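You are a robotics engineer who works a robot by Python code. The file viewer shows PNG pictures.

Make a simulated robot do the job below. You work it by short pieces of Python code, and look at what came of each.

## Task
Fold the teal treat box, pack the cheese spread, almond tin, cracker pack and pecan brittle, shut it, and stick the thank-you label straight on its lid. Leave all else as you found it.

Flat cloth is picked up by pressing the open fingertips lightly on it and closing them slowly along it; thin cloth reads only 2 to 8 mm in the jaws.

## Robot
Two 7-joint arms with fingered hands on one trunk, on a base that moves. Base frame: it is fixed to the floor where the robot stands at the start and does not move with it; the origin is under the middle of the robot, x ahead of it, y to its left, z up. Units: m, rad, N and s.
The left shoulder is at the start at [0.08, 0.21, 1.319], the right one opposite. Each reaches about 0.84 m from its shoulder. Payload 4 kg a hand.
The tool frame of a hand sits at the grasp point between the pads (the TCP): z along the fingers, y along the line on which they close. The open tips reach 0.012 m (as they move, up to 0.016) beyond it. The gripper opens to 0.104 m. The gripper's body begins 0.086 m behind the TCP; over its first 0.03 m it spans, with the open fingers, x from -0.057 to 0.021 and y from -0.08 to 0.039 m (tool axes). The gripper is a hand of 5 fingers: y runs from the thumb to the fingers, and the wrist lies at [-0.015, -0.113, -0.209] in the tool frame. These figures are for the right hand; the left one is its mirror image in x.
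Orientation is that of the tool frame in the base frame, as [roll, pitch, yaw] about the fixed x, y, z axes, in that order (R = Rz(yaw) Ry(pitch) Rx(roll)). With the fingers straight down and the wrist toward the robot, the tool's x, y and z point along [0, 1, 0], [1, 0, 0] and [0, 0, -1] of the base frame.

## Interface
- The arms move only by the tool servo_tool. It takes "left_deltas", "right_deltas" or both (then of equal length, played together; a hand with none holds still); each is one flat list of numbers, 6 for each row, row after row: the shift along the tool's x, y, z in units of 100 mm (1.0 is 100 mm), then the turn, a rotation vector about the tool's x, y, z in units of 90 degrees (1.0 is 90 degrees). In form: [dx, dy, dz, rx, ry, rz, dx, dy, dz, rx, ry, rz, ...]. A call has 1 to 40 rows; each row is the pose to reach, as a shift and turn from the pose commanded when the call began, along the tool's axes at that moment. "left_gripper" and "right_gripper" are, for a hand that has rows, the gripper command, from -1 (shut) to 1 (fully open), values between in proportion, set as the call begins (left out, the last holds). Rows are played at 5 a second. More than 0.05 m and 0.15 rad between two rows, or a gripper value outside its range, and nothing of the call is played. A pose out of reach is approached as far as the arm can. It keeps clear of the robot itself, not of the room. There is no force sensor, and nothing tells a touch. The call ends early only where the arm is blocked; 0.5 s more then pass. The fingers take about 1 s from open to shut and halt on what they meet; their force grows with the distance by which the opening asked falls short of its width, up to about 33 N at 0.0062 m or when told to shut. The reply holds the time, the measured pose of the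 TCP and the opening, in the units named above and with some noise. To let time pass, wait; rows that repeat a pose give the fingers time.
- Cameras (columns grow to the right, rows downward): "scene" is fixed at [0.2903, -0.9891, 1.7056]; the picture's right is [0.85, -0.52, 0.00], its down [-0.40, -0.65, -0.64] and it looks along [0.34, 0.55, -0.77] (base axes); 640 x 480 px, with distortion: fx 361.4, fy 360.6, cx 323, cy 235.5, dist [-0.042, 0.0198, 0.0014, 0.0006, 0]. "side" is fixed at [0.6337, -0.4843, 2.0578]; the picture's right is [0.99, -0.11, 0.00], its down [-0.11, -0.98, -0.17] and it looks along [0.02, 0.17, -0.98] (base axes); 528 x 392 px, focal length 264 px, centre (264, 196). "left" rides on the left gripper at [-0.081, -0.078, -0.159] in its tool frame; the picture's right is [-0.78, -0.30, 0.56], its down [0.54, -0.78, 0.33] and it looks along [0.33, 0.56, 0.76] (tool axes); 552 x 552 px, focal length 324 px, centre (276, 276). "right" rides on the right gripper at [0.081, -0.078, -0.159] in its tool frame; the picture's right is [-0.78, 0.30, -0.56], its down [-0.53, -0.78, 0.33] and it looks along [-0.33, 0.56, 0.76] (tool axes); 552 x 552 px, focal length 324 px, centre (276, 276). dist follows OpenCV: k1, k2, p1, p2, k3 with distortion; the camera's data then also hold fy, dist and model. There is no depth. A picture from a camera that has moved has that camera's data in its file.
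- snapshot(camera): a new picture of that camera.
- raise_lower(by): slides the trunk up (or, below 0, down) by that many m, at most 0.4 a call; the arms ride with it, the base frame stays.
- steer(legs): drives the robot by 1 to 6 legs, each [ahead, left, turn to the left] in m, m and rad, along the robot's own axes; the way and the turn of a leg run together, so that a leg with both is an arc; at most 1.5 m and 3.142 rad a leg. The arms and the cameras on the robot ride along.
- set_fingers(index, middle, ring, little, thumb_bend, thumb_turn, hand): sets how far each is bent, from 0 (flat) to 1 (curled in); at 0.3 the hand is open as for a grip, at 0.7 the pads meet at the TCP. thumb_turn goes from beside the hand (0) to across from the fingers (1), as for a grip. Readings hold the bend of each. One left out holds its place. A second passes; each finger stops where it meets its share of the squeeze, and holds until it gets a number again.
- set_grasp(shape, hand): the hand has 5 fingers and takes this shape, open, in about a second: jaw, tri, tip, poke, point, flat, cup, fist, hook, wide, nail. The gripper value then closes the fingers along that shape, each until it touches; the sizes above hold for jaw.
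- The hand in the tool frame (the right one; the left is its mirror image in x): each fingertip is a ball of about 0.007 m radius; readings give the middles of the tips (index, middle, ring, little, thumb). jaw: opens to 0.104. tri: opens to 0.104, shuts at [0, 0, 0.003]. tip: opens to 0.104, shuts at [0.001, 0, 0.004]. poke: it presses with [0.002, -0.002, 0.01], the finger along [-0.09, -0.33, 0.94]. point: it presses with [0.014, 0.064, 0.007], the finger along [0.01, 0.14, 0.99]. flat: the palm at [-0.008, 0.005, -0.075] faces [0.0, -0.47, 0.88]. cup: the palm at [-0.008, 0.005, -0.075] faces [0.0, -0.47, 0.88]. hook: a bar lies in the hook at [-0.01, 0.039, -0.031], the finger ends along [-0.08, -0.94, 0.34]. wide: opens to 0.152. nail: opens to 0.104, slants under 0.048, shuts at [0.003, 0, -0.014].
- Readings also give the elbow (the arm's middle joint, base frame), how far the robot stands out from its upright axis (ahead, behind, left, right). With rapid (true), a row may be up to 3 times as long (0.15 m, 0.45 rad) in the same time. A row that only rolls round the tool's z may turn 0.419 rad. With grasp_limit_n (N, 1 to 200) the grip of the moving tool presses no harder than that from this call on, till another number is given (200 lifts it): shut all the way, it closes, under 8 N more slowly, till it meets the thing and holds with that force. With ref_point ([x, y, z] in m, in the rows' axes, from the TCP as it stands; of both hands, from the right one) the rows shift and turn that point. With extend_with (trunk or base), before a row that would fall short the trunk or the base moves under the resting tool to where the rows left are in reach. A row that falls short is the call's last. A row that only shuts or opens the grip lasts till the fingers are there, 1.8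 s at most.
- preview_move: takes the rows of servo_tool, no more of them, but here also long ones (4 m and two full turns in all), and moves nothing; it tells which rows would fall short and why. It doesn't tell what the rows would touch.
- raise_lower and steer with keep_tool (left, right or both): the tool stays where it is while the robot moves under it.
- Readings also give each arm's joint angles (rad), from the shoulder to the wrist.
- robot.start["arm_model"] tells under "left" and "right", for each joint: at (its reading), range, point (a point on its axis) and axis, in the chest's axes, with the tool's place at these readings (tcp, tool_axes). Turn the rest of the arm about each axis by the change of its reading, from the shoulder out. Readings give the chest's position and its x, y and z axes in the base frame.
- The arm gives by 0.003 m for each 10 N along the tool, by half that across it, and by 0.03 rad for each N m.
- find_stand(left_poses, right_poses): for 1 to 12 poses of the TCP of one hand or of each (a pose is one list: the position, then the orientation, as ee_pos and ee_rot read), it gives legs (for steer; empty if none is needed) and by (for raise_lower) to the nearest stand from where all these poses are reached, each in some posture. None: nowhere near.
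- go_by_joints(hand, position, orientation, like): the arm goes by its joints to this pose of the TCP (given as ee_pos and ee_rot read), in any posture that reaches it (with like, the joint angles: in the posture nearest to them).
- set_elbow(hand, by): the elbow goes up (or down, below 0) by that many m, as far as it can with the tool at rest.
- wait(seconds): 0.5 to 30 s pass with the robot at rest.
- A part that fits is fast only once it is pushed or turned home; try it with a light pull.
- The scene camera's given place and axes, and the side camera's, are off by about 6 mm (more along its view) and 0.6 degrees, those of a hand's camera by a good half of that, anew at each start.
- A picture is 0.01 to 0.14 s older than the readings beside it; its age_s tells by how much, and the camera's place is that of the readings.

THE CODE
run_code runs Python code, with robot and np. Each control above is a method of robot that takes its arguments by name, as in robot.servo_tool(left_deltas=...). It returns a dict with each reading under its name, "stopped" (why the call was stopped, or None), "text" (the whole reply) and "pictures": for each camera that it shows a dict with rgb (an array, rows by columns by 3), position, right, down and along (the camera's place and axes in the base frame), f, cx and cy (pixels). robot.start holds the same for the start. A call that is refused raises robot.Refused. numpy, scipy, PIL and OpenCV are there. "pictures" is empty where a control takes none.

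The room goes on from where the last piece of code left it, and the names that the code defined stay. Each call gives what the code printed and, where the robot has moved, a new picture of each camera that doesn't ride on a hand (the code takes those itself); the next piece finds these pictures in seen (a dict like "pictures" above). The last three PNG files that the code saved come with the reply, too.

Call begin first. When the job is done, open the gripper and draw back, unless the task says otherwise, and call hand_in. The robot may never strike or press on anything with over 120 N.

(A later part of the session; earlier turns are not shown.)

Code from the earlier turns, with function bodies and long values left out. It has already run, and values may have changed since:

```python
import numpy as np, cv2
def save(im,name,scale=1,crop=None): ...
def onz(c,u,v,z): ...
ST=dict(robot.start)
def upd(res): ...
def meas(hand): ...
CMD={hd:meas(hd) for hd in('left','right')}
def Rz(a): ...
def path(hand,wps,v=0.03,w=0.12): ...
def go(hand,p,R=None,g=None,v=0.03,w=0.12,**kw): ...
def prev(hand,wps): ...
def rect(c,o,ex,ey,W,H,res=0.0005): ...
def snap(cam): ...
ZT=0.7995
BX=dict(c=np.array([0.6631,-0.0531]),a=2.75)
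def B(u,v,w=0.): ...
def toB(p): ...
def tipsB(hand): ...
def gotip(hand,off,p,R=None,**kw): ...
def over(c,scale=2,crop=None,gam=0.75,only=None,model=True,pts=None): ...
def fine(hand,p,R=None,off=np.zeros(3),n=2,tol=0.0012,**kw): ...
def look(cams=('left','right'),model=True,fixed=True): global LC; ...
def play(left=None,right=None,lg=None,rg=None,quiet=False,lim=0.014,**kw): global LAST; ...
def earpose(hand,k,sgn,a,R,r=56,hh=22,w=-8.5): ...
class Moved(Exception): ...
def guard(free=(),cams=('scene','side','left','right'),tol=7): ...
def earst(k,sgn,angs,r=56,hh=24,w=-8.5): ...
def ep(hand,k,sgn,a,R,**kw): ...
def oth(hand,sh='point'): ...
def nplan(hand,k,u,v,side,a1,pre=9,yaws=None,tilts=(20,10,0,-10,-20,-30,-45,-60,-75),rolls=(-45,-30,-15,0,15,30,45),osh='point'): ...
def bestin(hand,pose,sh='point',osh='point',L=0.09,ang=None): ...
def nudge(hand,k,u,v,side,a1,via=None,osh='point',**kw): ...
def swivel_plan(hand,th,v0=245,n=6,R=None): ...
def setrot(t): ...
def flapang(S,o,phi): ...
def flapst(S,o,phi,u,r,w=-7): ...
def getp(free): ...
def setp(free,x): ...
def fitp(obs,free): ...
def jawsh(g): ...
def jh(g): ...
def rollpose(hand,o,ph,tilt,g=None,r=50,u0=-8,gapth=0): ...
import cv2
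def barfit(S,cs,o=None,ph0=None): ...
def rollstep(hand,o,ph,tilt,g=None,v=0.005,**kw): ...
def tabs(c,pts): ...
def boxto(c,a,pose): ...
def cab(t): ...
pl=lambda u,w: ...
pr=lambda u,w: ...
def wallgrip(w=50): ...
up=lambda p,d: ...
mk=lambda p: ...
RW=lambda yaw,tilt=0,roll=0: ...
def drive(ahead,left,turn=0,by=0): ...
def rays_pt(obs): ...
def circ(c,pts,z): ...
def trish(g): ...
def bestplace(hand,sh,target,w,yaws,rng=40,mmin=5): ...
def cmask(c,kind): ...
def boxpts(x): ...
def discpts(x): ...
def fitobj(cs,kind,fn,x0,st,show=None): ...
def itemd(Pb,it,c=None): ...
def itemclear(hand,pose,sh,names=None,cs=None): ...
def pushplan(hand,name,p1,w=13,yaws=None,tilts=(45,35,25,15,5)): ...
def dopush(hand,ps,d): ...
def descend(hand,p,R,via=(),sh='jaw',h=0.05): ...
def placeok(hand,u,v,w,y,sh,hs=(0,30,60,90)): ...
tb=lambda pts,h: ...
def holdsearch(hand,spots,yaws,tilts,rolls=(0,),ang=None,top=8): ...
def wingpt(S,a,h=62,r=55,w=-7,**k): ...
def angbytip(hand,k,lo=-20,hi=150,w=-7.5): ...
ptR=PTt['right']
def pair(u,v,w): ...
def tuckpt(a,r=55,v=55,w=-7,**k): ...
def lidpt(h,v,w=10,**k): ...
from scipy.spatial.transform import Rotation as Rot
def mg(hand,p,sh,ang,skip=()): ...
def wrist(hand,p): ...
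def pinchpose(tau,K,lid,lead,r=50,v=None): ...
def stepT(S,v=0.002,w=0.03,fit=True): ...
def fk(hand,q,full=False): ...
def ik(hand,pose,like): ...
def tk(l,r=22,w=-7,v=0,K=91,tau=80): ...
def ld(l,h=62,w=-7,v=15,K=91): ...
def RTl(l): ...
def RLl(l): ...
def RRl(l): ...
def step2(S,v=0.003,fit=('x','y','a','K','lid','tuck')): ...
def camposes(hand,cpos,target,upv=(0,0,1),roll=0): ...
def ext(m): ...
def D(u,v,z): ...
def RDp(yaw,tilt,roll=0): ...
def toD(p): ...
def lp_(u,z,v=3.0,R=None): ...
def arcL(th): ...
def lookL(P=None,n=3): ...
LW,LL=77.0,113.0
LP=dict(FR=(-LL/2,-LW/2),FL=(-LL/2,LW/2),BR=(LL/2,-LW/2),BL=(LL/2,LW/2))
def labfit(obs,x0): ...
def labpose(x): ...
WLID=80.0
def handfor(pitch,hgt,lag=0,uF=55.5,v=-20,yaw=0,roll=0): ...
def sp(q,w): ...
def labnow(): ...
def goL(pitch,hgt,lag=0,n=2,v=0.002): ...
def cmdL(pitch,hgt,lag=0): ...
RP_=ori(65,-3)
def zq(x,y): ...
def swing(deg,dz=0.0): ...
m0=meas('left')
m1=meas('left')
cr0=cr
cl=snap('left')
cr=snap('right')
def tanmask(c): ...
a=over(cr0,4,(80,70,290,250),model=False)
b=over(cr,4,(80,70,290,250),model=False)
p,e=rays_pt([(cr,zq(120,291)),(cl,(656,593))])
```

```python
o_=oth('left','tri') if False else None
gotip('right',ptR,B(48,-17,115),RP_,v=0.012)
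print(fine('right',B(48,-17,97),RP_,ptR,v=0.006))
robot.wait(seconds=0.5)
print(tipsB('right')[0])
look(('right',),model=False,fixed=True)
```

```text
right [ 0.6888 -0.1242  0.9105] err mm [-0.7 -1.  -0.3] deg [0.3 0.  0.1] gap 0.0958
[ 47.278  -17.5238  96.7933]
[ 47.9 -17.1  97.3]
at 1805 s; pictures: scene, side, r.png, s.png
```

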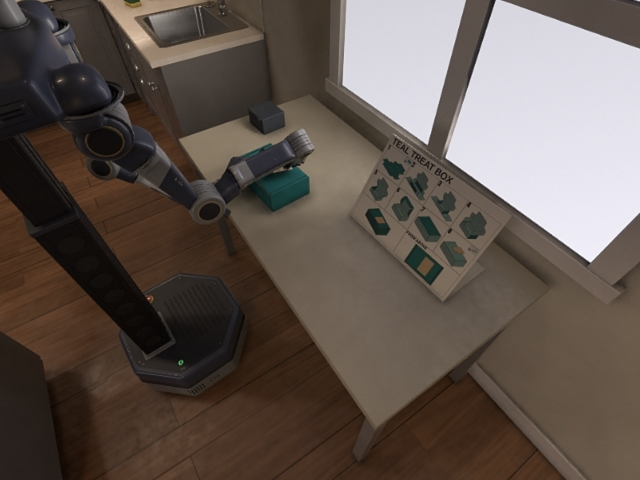

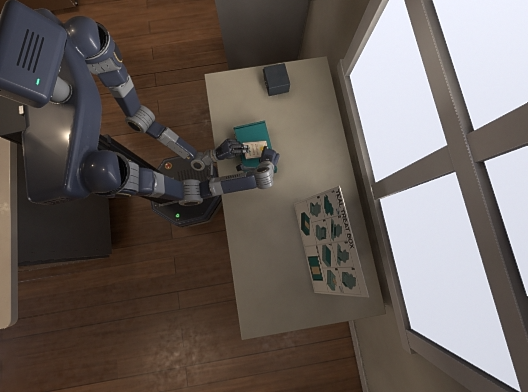

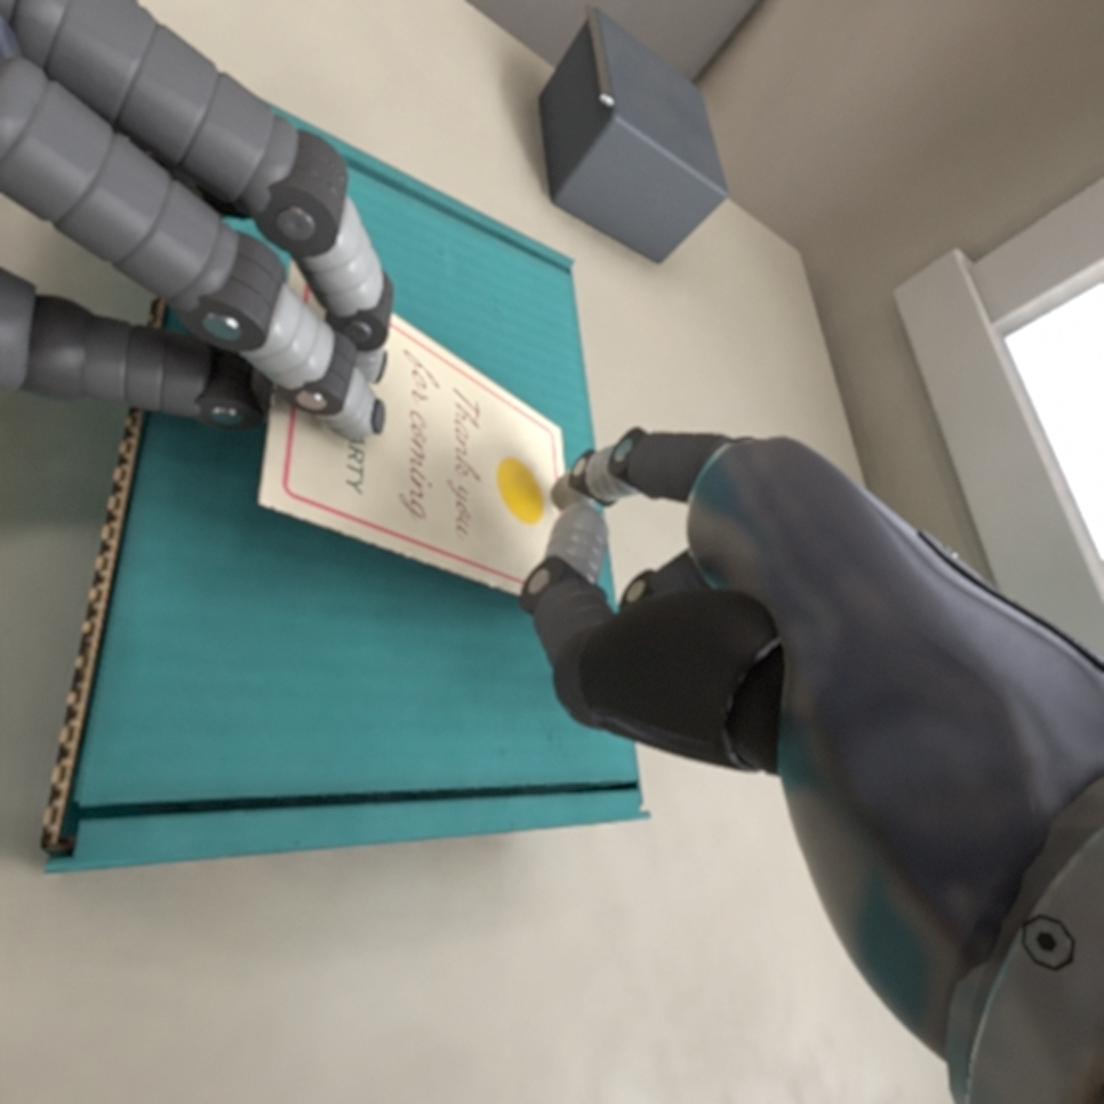

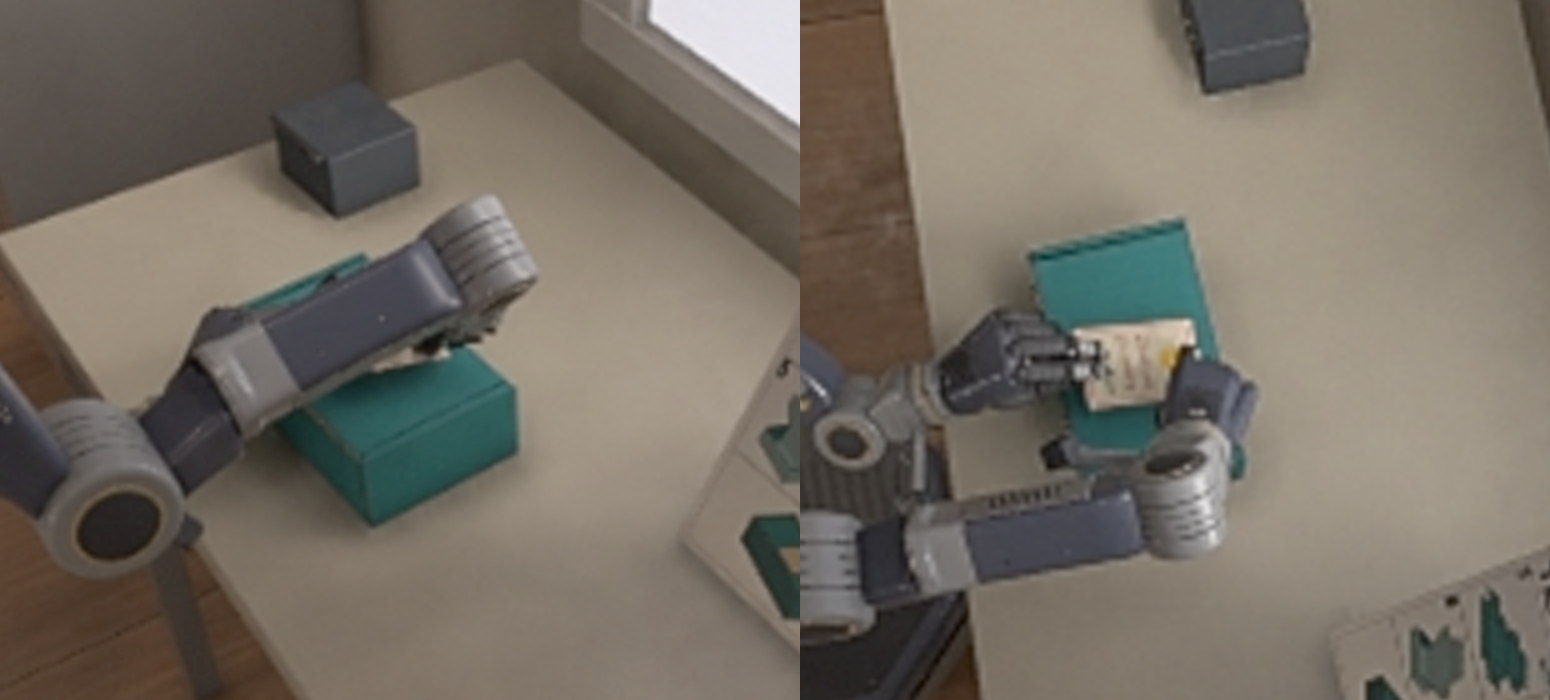

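```python
for k in range(7):
    go('right',CMD['right'][0]+[0,0,-0.002],v=0.002,quiet=True)
    upd(robot.wait(seconds=0.5))
    print(np.round(toB(CMD['right'][0]+CMD['right'][1]@ptR),1),np.round(toB(meas('right')[0]+meas('right')[1]@ptR),1),tipsB('right')[0])
look(model=False)
```

```text
[ 49.  -17.2  93.2] [ 48.1 -17.   95.3] [ 48.8 -16.6  95.8]
[ 49.  -17.2  91.2] [ 47.5 -16.3  92.9] [ 48.2 -15.9  93.4]
[ 49.  -17.2  89.2] [ 47.1 -16.8  91. ] [ 47.2 -16.3  90.2]
[ 49.  -17.2  87.2] [ 48.9 -16.3  90.1] [ 49.  -15.8  89.3]
[ 49.  -17.2  85.2] [ 47.2 -16.8  88.6] [ 48.3 -15.8  89.1]
[ 49.  -17.2  83.2] [ 49.5 -17.   89.5] [ 48.8 -17.3  88.8]
[ 49.  -17.2  81.2] [ 49.5 -14.6  89.9] [ 49.9 -14.6  90.2]
at 1812 s; pictures: scene, side, l.png, r.png, s.png
```

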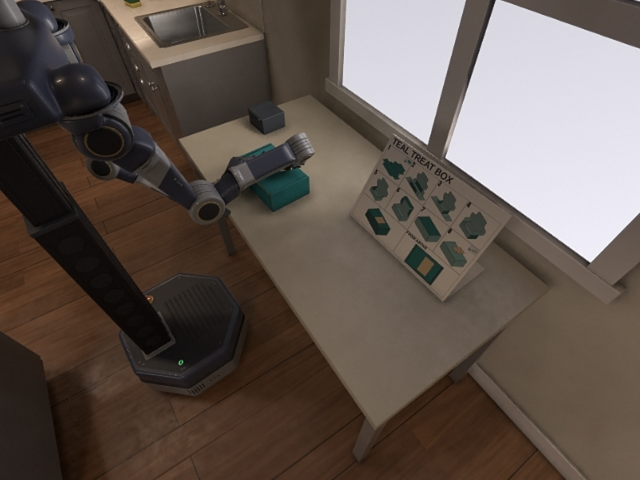

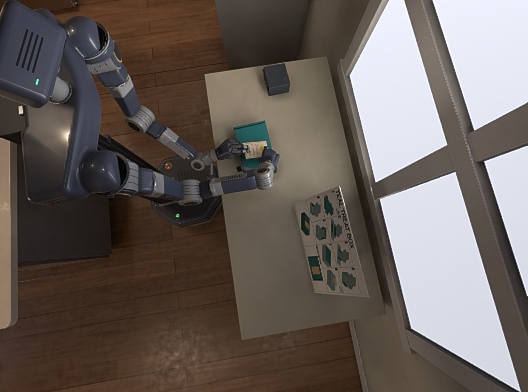

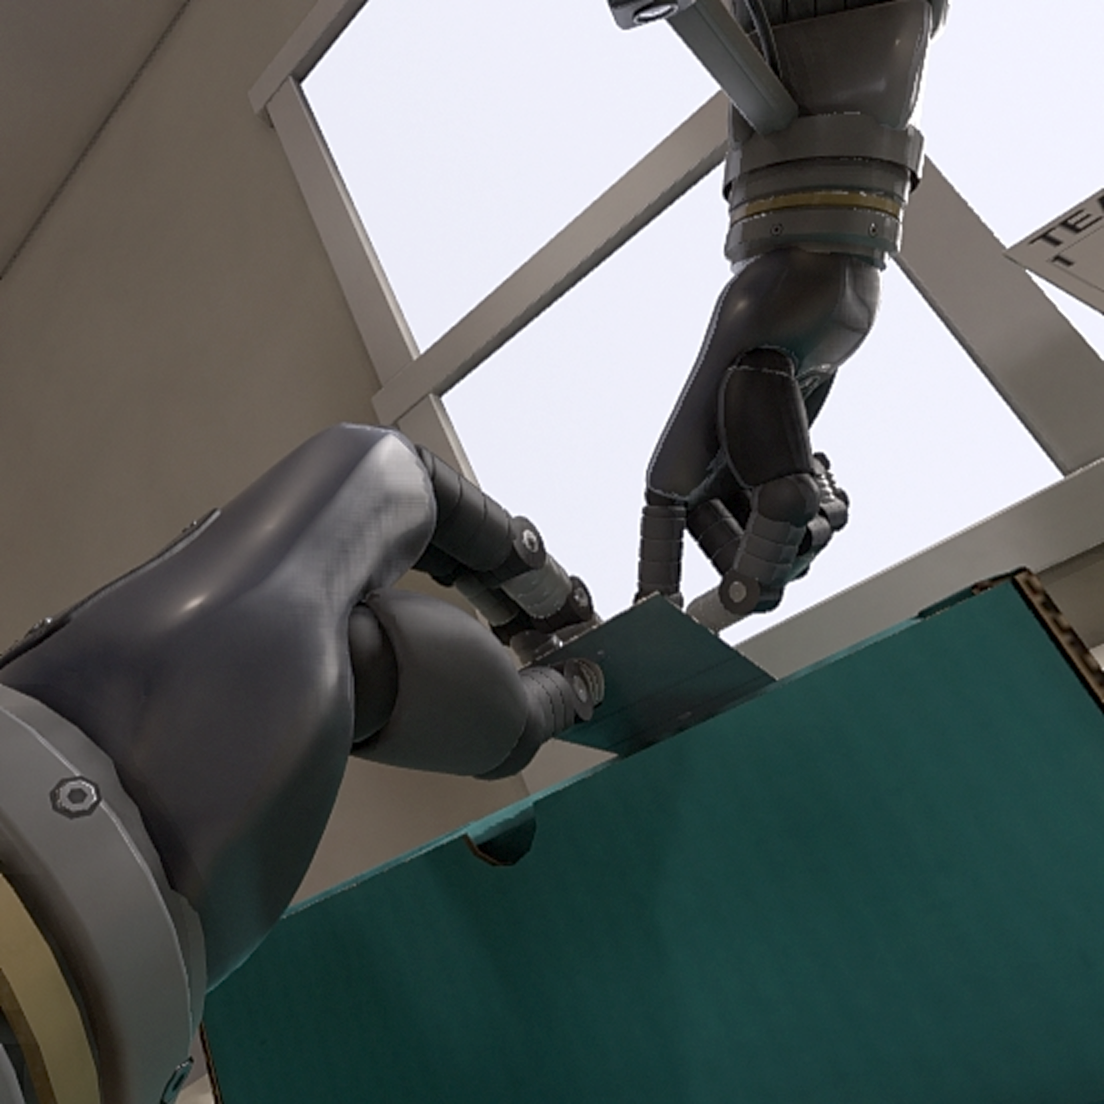

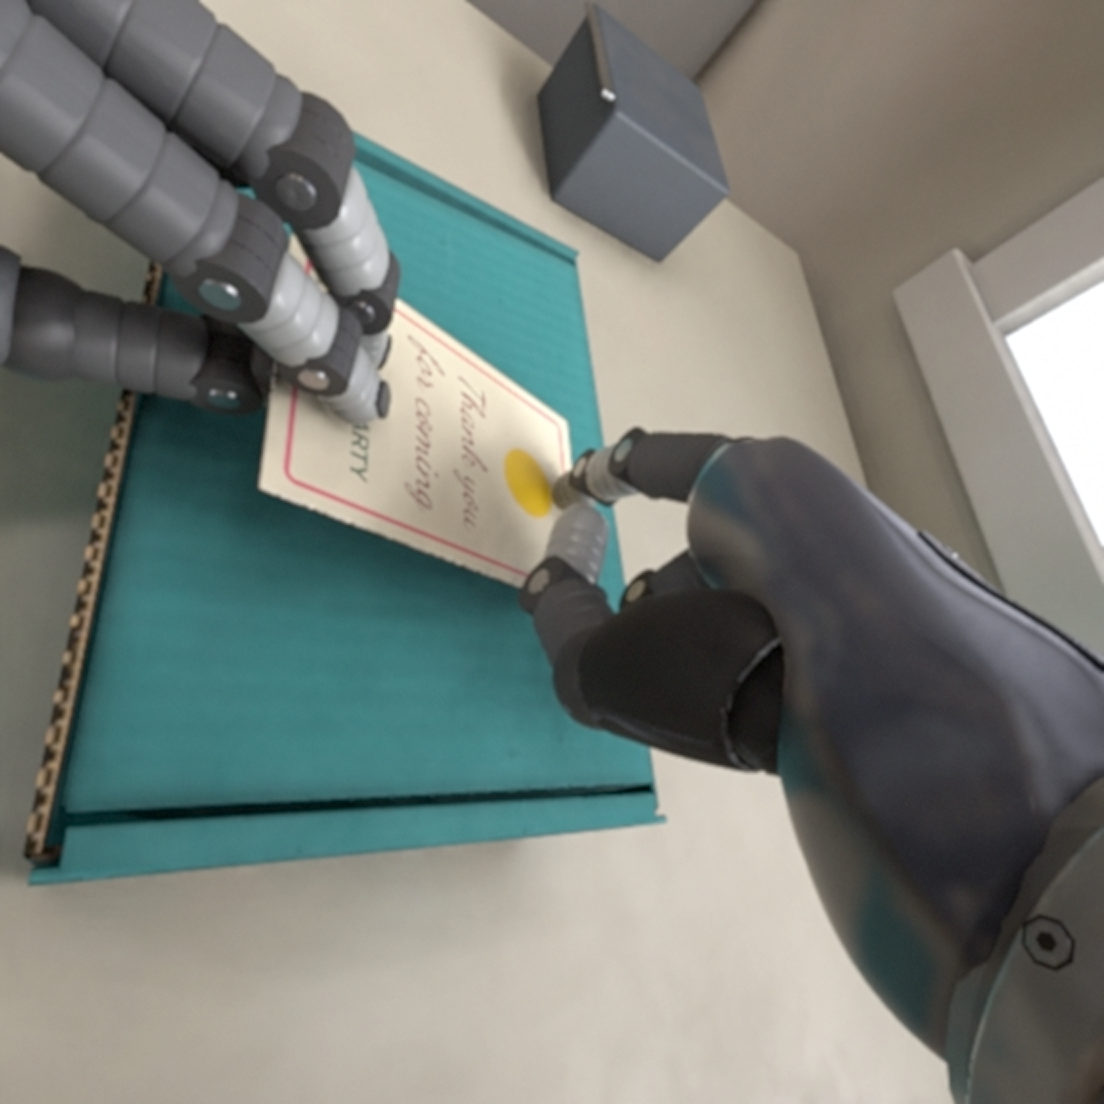

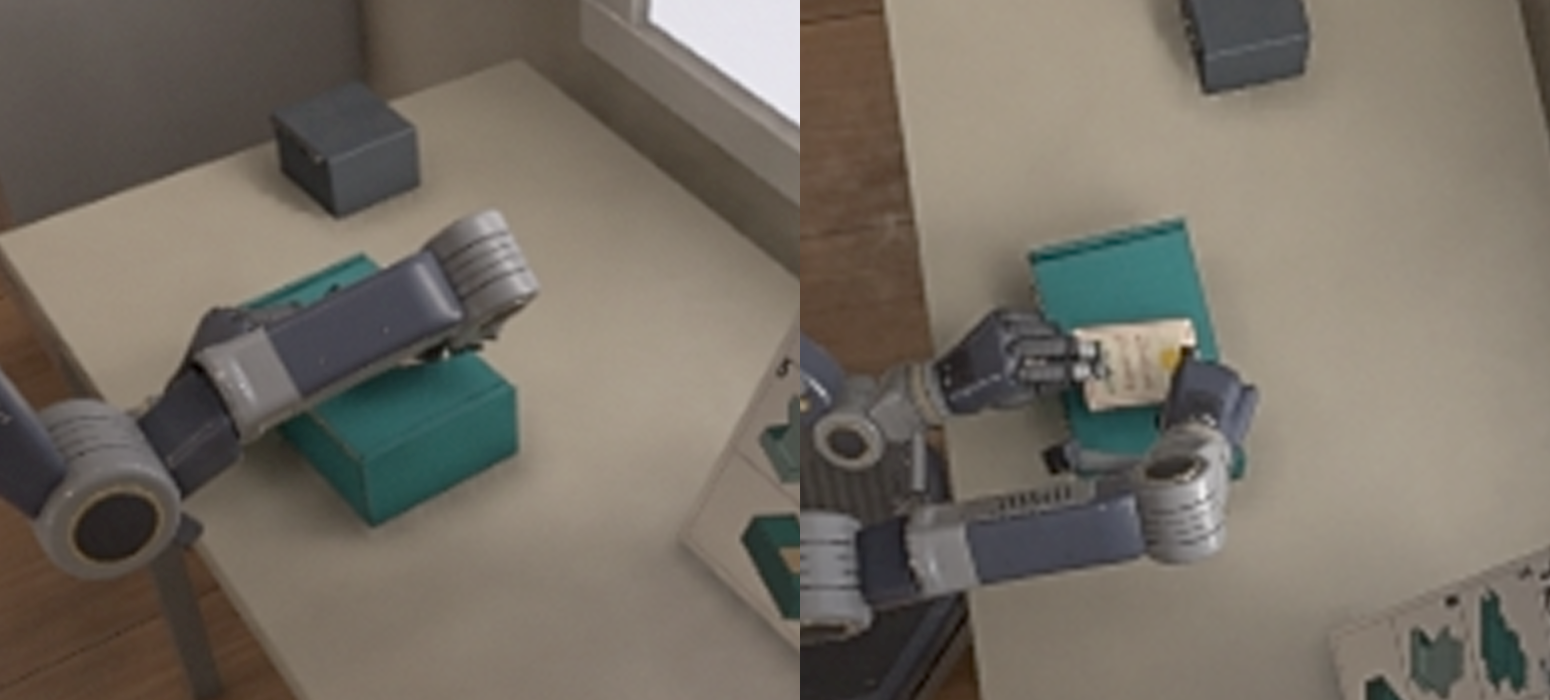

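```python
go('right',CMD['right'][0]+[0,0,0.0015],v=0.002,quiet=True)
print({k:v for k,v in ST.items() if k.startswith('left')})
```

```text
{'left_ee_pos': [0.6101, -0.0667, 0.9097], 'left_ee_rot': [1.85, 0.039, 1.669], 'left_finger_gap': 0.0, 'left_shape': 'tri', 'left_bend': [0.7, 0.71, 1.0, 1.0, 0.71, 1.0], 'left_fingertips': [[-0.0074, 0.0041, 0.0034], [0.0084, 0.0054, 0.004], [0.0245, -0.0042, -0.0655], [0.0366, -0.0043, -0.0719], [-0.0006, -0.0068, 0.0027]], 'left_joint angles': [1.576, -0.305, -2.203, 0.77, -2.641, -1.234, 2.496], 'left_elbow': [0.1754, 0.0844, 1.0119], "left joints allow a turn about the tool's z of": [1.396, -0.873]}
at 1813 s; pictures: scene, side
```

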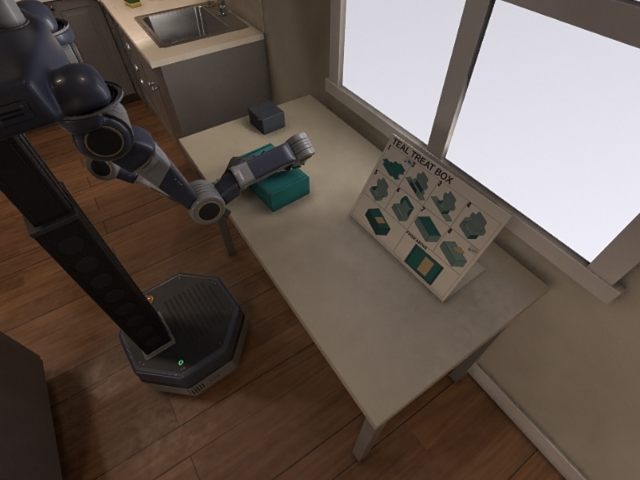

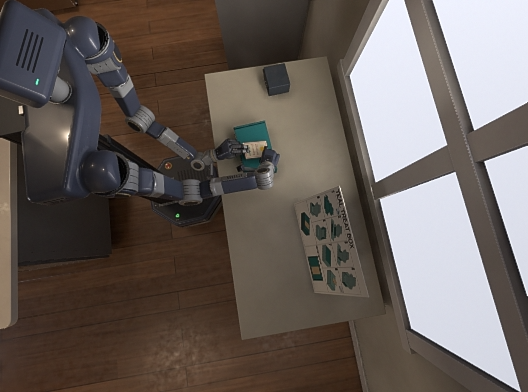

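```python
r=upd(robot.set_fingers(index=0.6,middle=0.6,thumb_bend=0.69,hand='left'))
upd(robot.wait(seconds=0.5))
print(r['stopped'],ST['left_bend'],tipsB('left'),tipsB('right')[0])
look(model=False,fixed=False)
```

```text
None [0.61, 0.61, 1.0, 1.0, 0.67, 1.0] [[ -30.2  -24.3  126.6]
 [ -29.7   -8.9  126.9]
 [-102.7   10.8  124.3]
 [-108.7   23.1  125.5]
 [ -40.   -14.5   93.7]] [ 49.2 -15.6  87.2]
at 1815 s; pictures: scene, side, l.png, r.png
```

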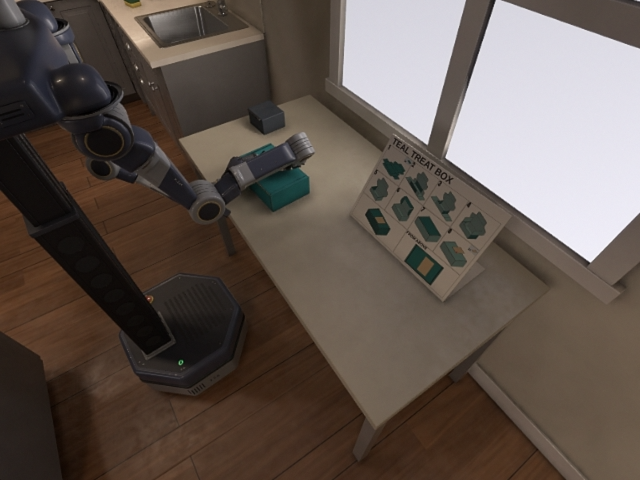

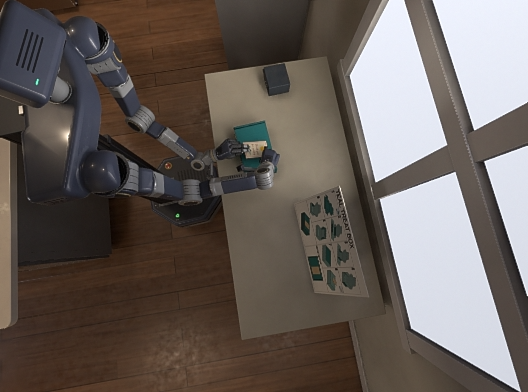

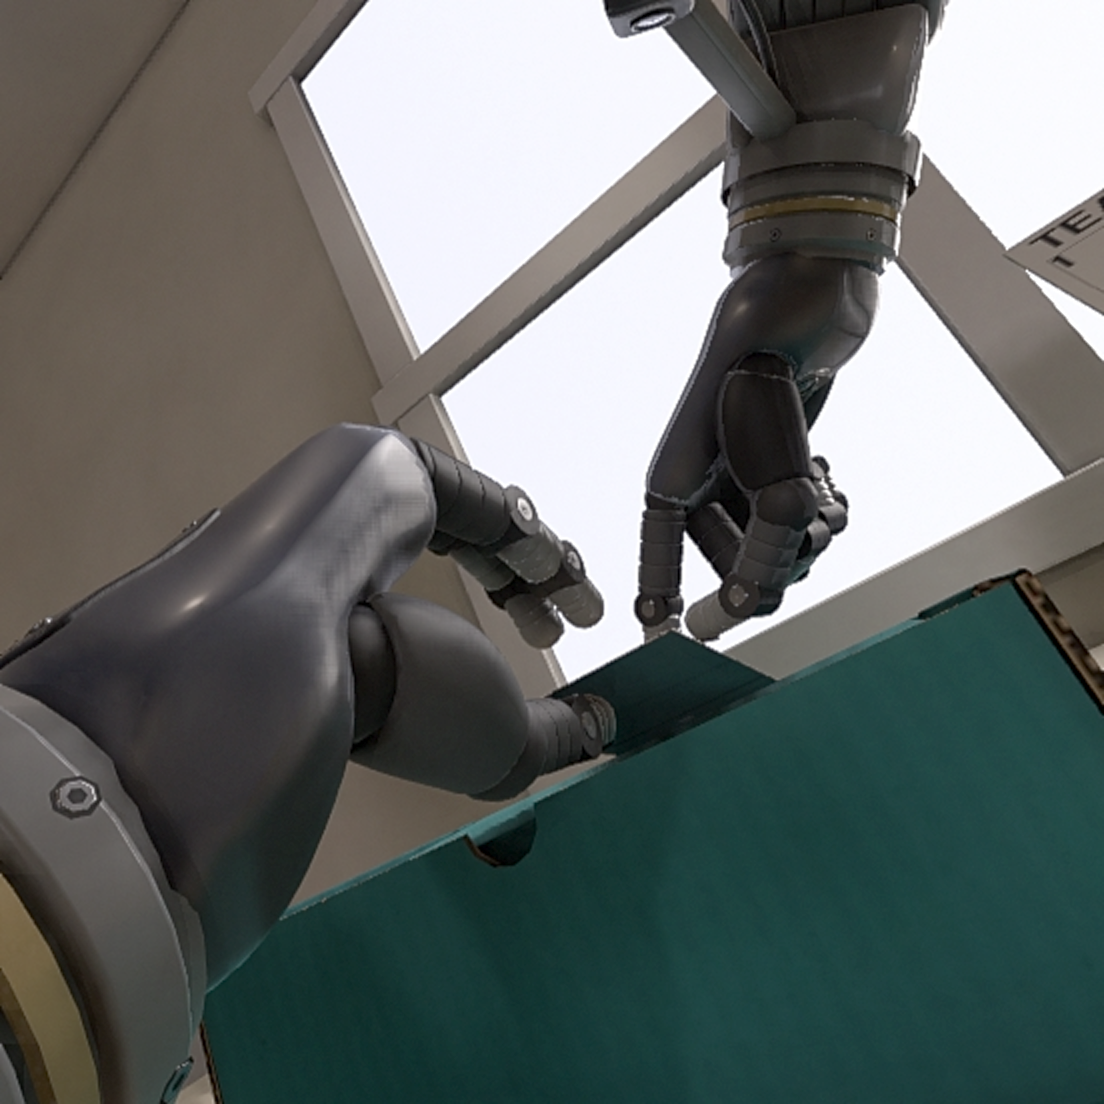

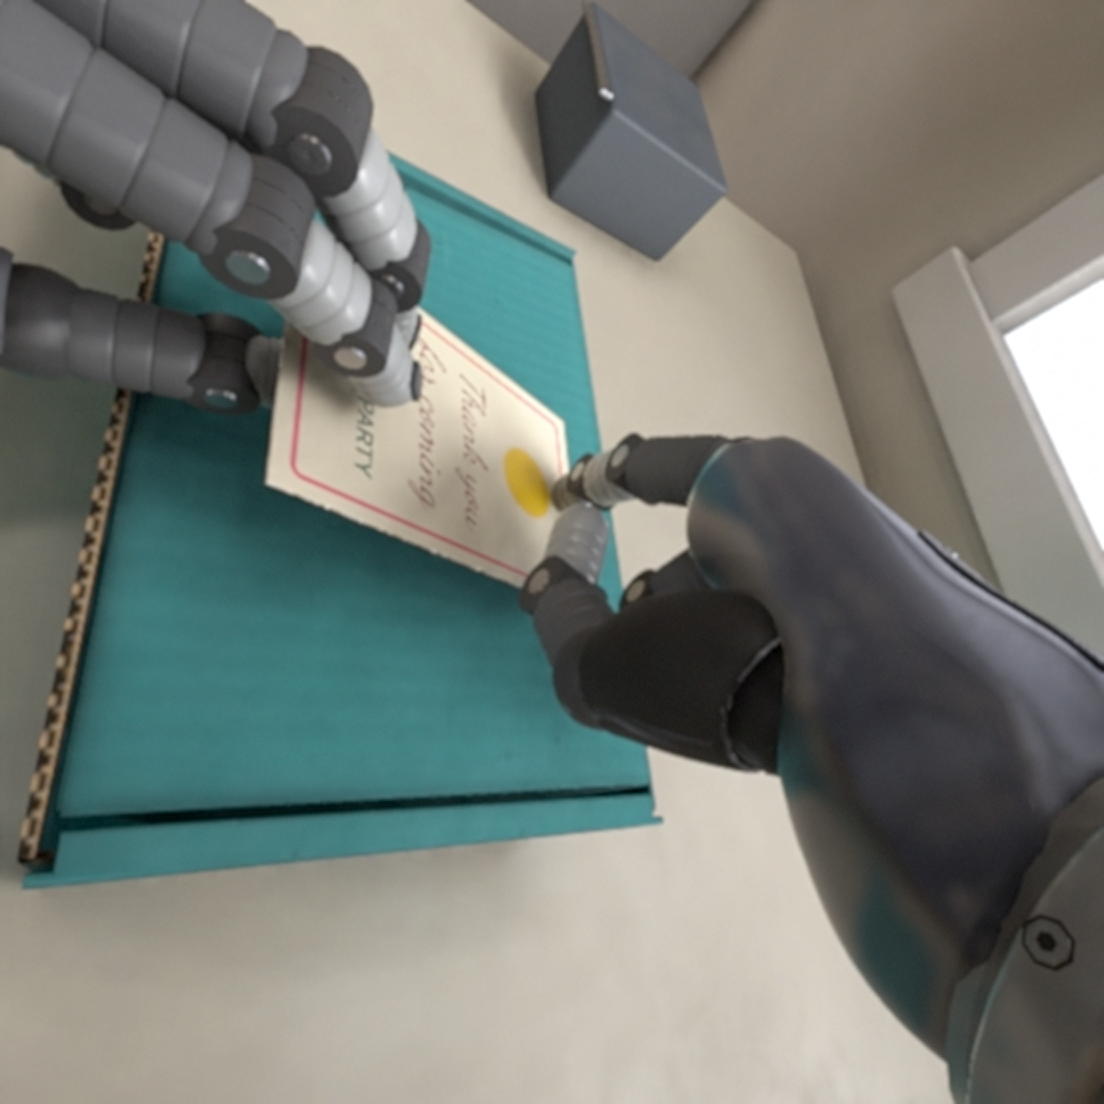

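```python
ex=Rz(BX['a'])@np.array([1.,0,0])
p0=CMD['left'][0].copy()
print(prev('left',[(p0-ex*0.012+[0,0,0.005],CMD['left'][1]),(p0-ex*0.07+[0,0,0.012],CMD['left'][1])]))
play(left=path('left',[(p0-ex*0.004+[0,0,0.004],CMD['left'][1]),(p0-ex*0.03+[0,0,0.005],CMD['left'][1])],0.002,0.02))
upd(robot.wait(seconds=0.7))
print(tipsB('left'),tipsB('right')[0])
look(model=False,fixed=False)
```

```text
every row is in reach
left fingertips at the last pose, as now bent (base frame): [[0.551, -0.083, 0.937], [0.549, -0.067, 0.938], [0.474, -0.056, 0.935], [0.468, -0.044, 0.935], [0.542, -0.075, 0.918]]
{'stopped': None, 'text': 'every row is in reach\nleft fingertips at the last pose, as now bent (base frame): [[0.551, -0.083, 0.937], [0.549, -0.067, 0.938], [0.474, -0.056, 0.935], [0.468, -0.044, 0.935], [0.542, -0.075, 0.918]]', 'every row is in reach': '', 'left fingertips at the last pose, as now bent (base frame)': [[0.551, -0.083, 0.937], [0.549, -0.067, 0.938], [0.474, -0.056, 0.935], [0.468, -0.044, 0.935], [0.542, -0.075, 0.918]], 'pictures': {}}
left [ 0.5812 -0.0699  0.9165] err mm [-1.7  0.5 -0.2] deg [ 0.1 -0.3 -0.3] gap 0.0154
[[ -58.3  -19.7  135.7]
 [ -57.4   -2.7  134.8]
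 [-130.9   11.5  130.2]
 [-136.9   23.8  131.4]
 [ -66.7  -14.   107.6]] [ 49.9 -17.   86.7]
at 1821 s; pictures: scene, side, l.png, r.png
```

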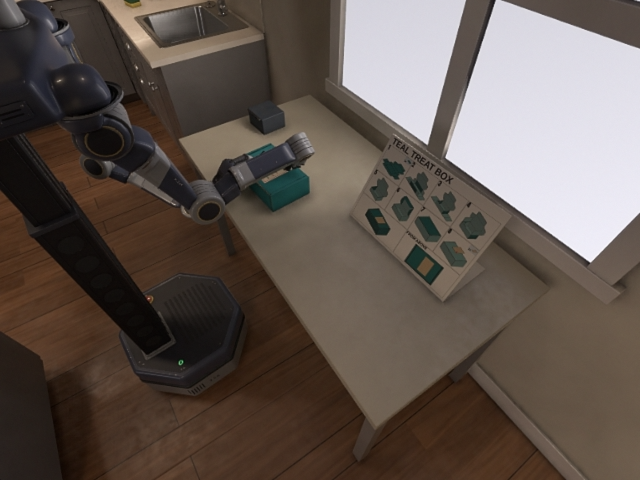

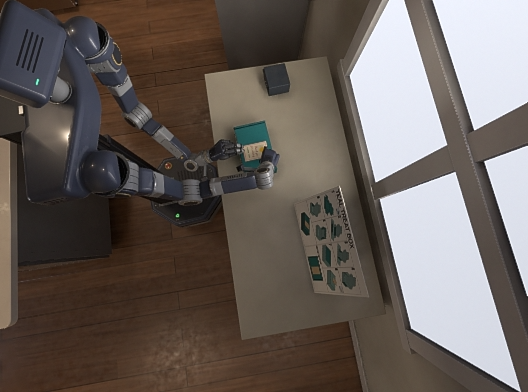

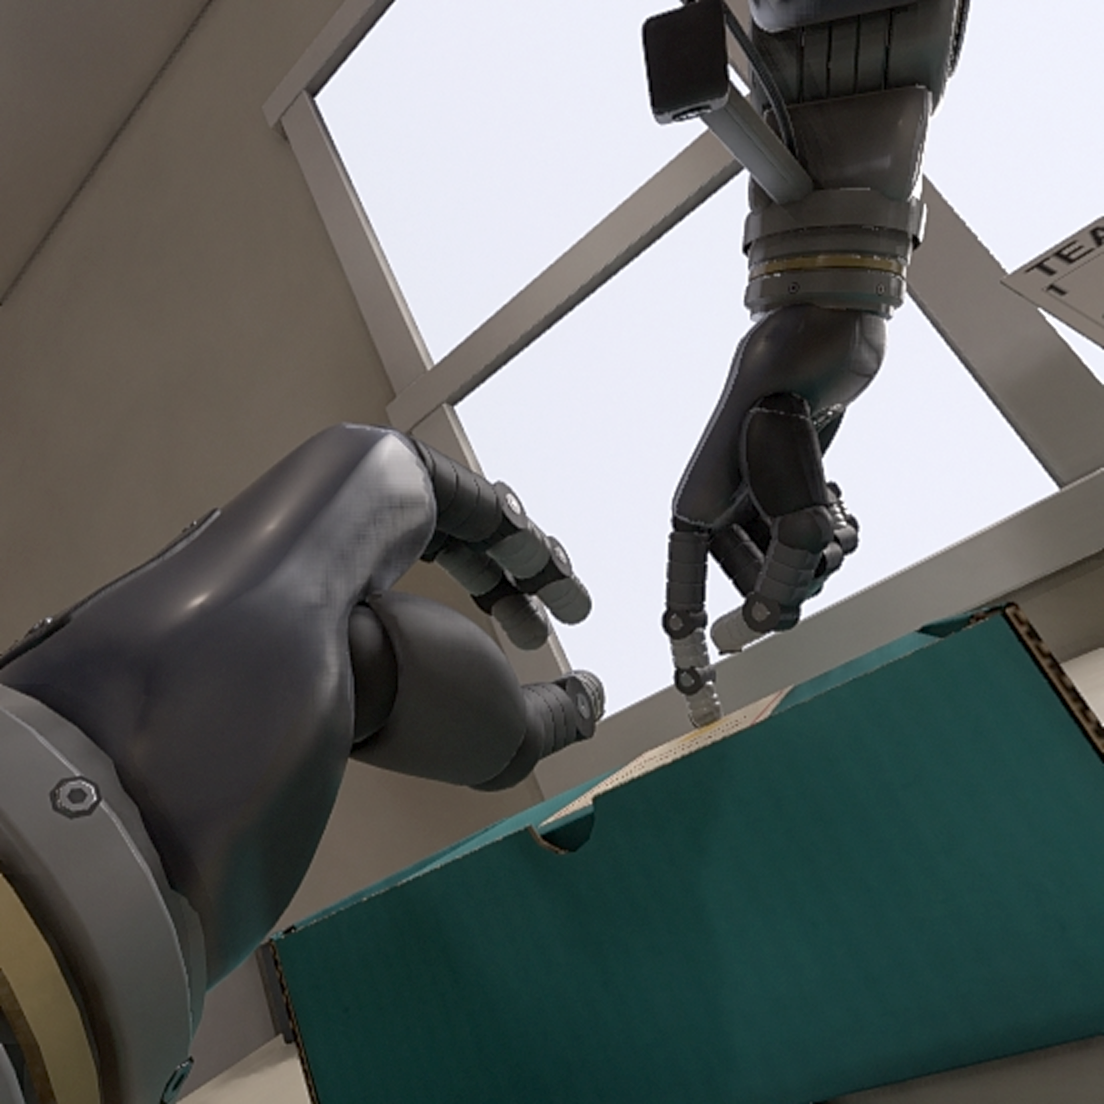

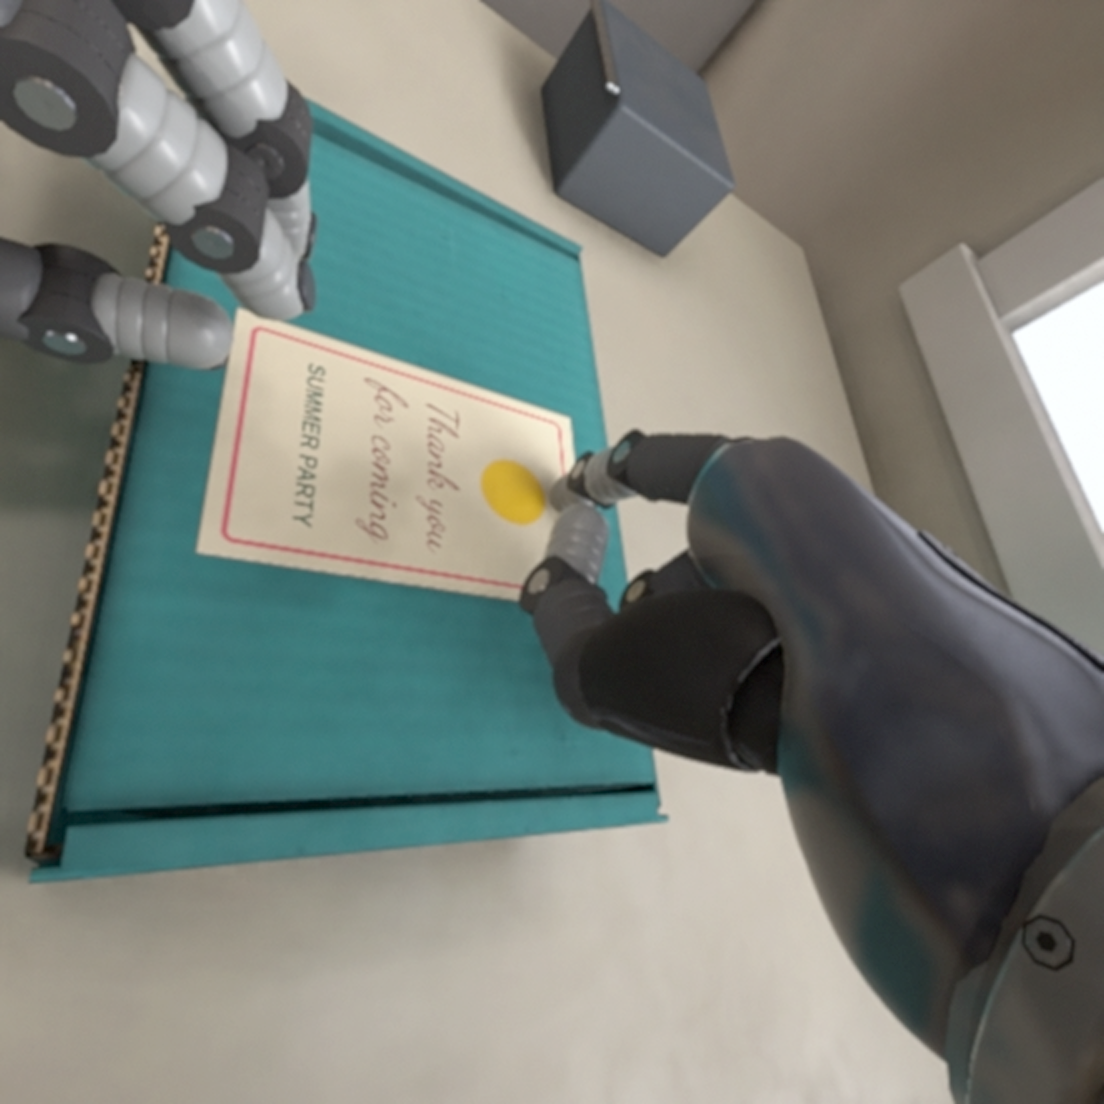

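```python
wp=[(CMD['left'][0]-ex*0.05+[0,0.0,0.03],CMD['left'][1]),(CMD['left'][0]-ex*0.06+[0,0.07,0.08],CMD['left'][1])]
r=prev('left',wp)
if 'every row' in r['text']: play(left=path('left',wp,0.01,0.05))
upd(robot.wait(seconds=0.6))
def top(c,w=79.5,name='t.png'):
    ey=Rz(BX['a'])@np.array([0,1.,0])
    im=rect(c,B(100,140,w),-ey,-ex,0.28,0.2,0.00025);save(im,name);return im
look(model=False,fixed=False)
top(LC['right']);
```

```text
every row is in reach
left fingertips at the last pose, as now bent (base frame): [[0.531, -0.011, 1.013], [0.529, 0.006, 1.013], [0.454, 0.012, 1.009], [0.448, 0.024, 1.008], [0.521, -0.006, 0.985]]
left [ 0.5212 -0.0065  0.9946] err mm [-2.   0.7 -2.1] deg [ 0.1 -0.3 -0.4] gap 0.0154
at 1825 s; pictures: scene, side, l.png, r.png, t.png
```

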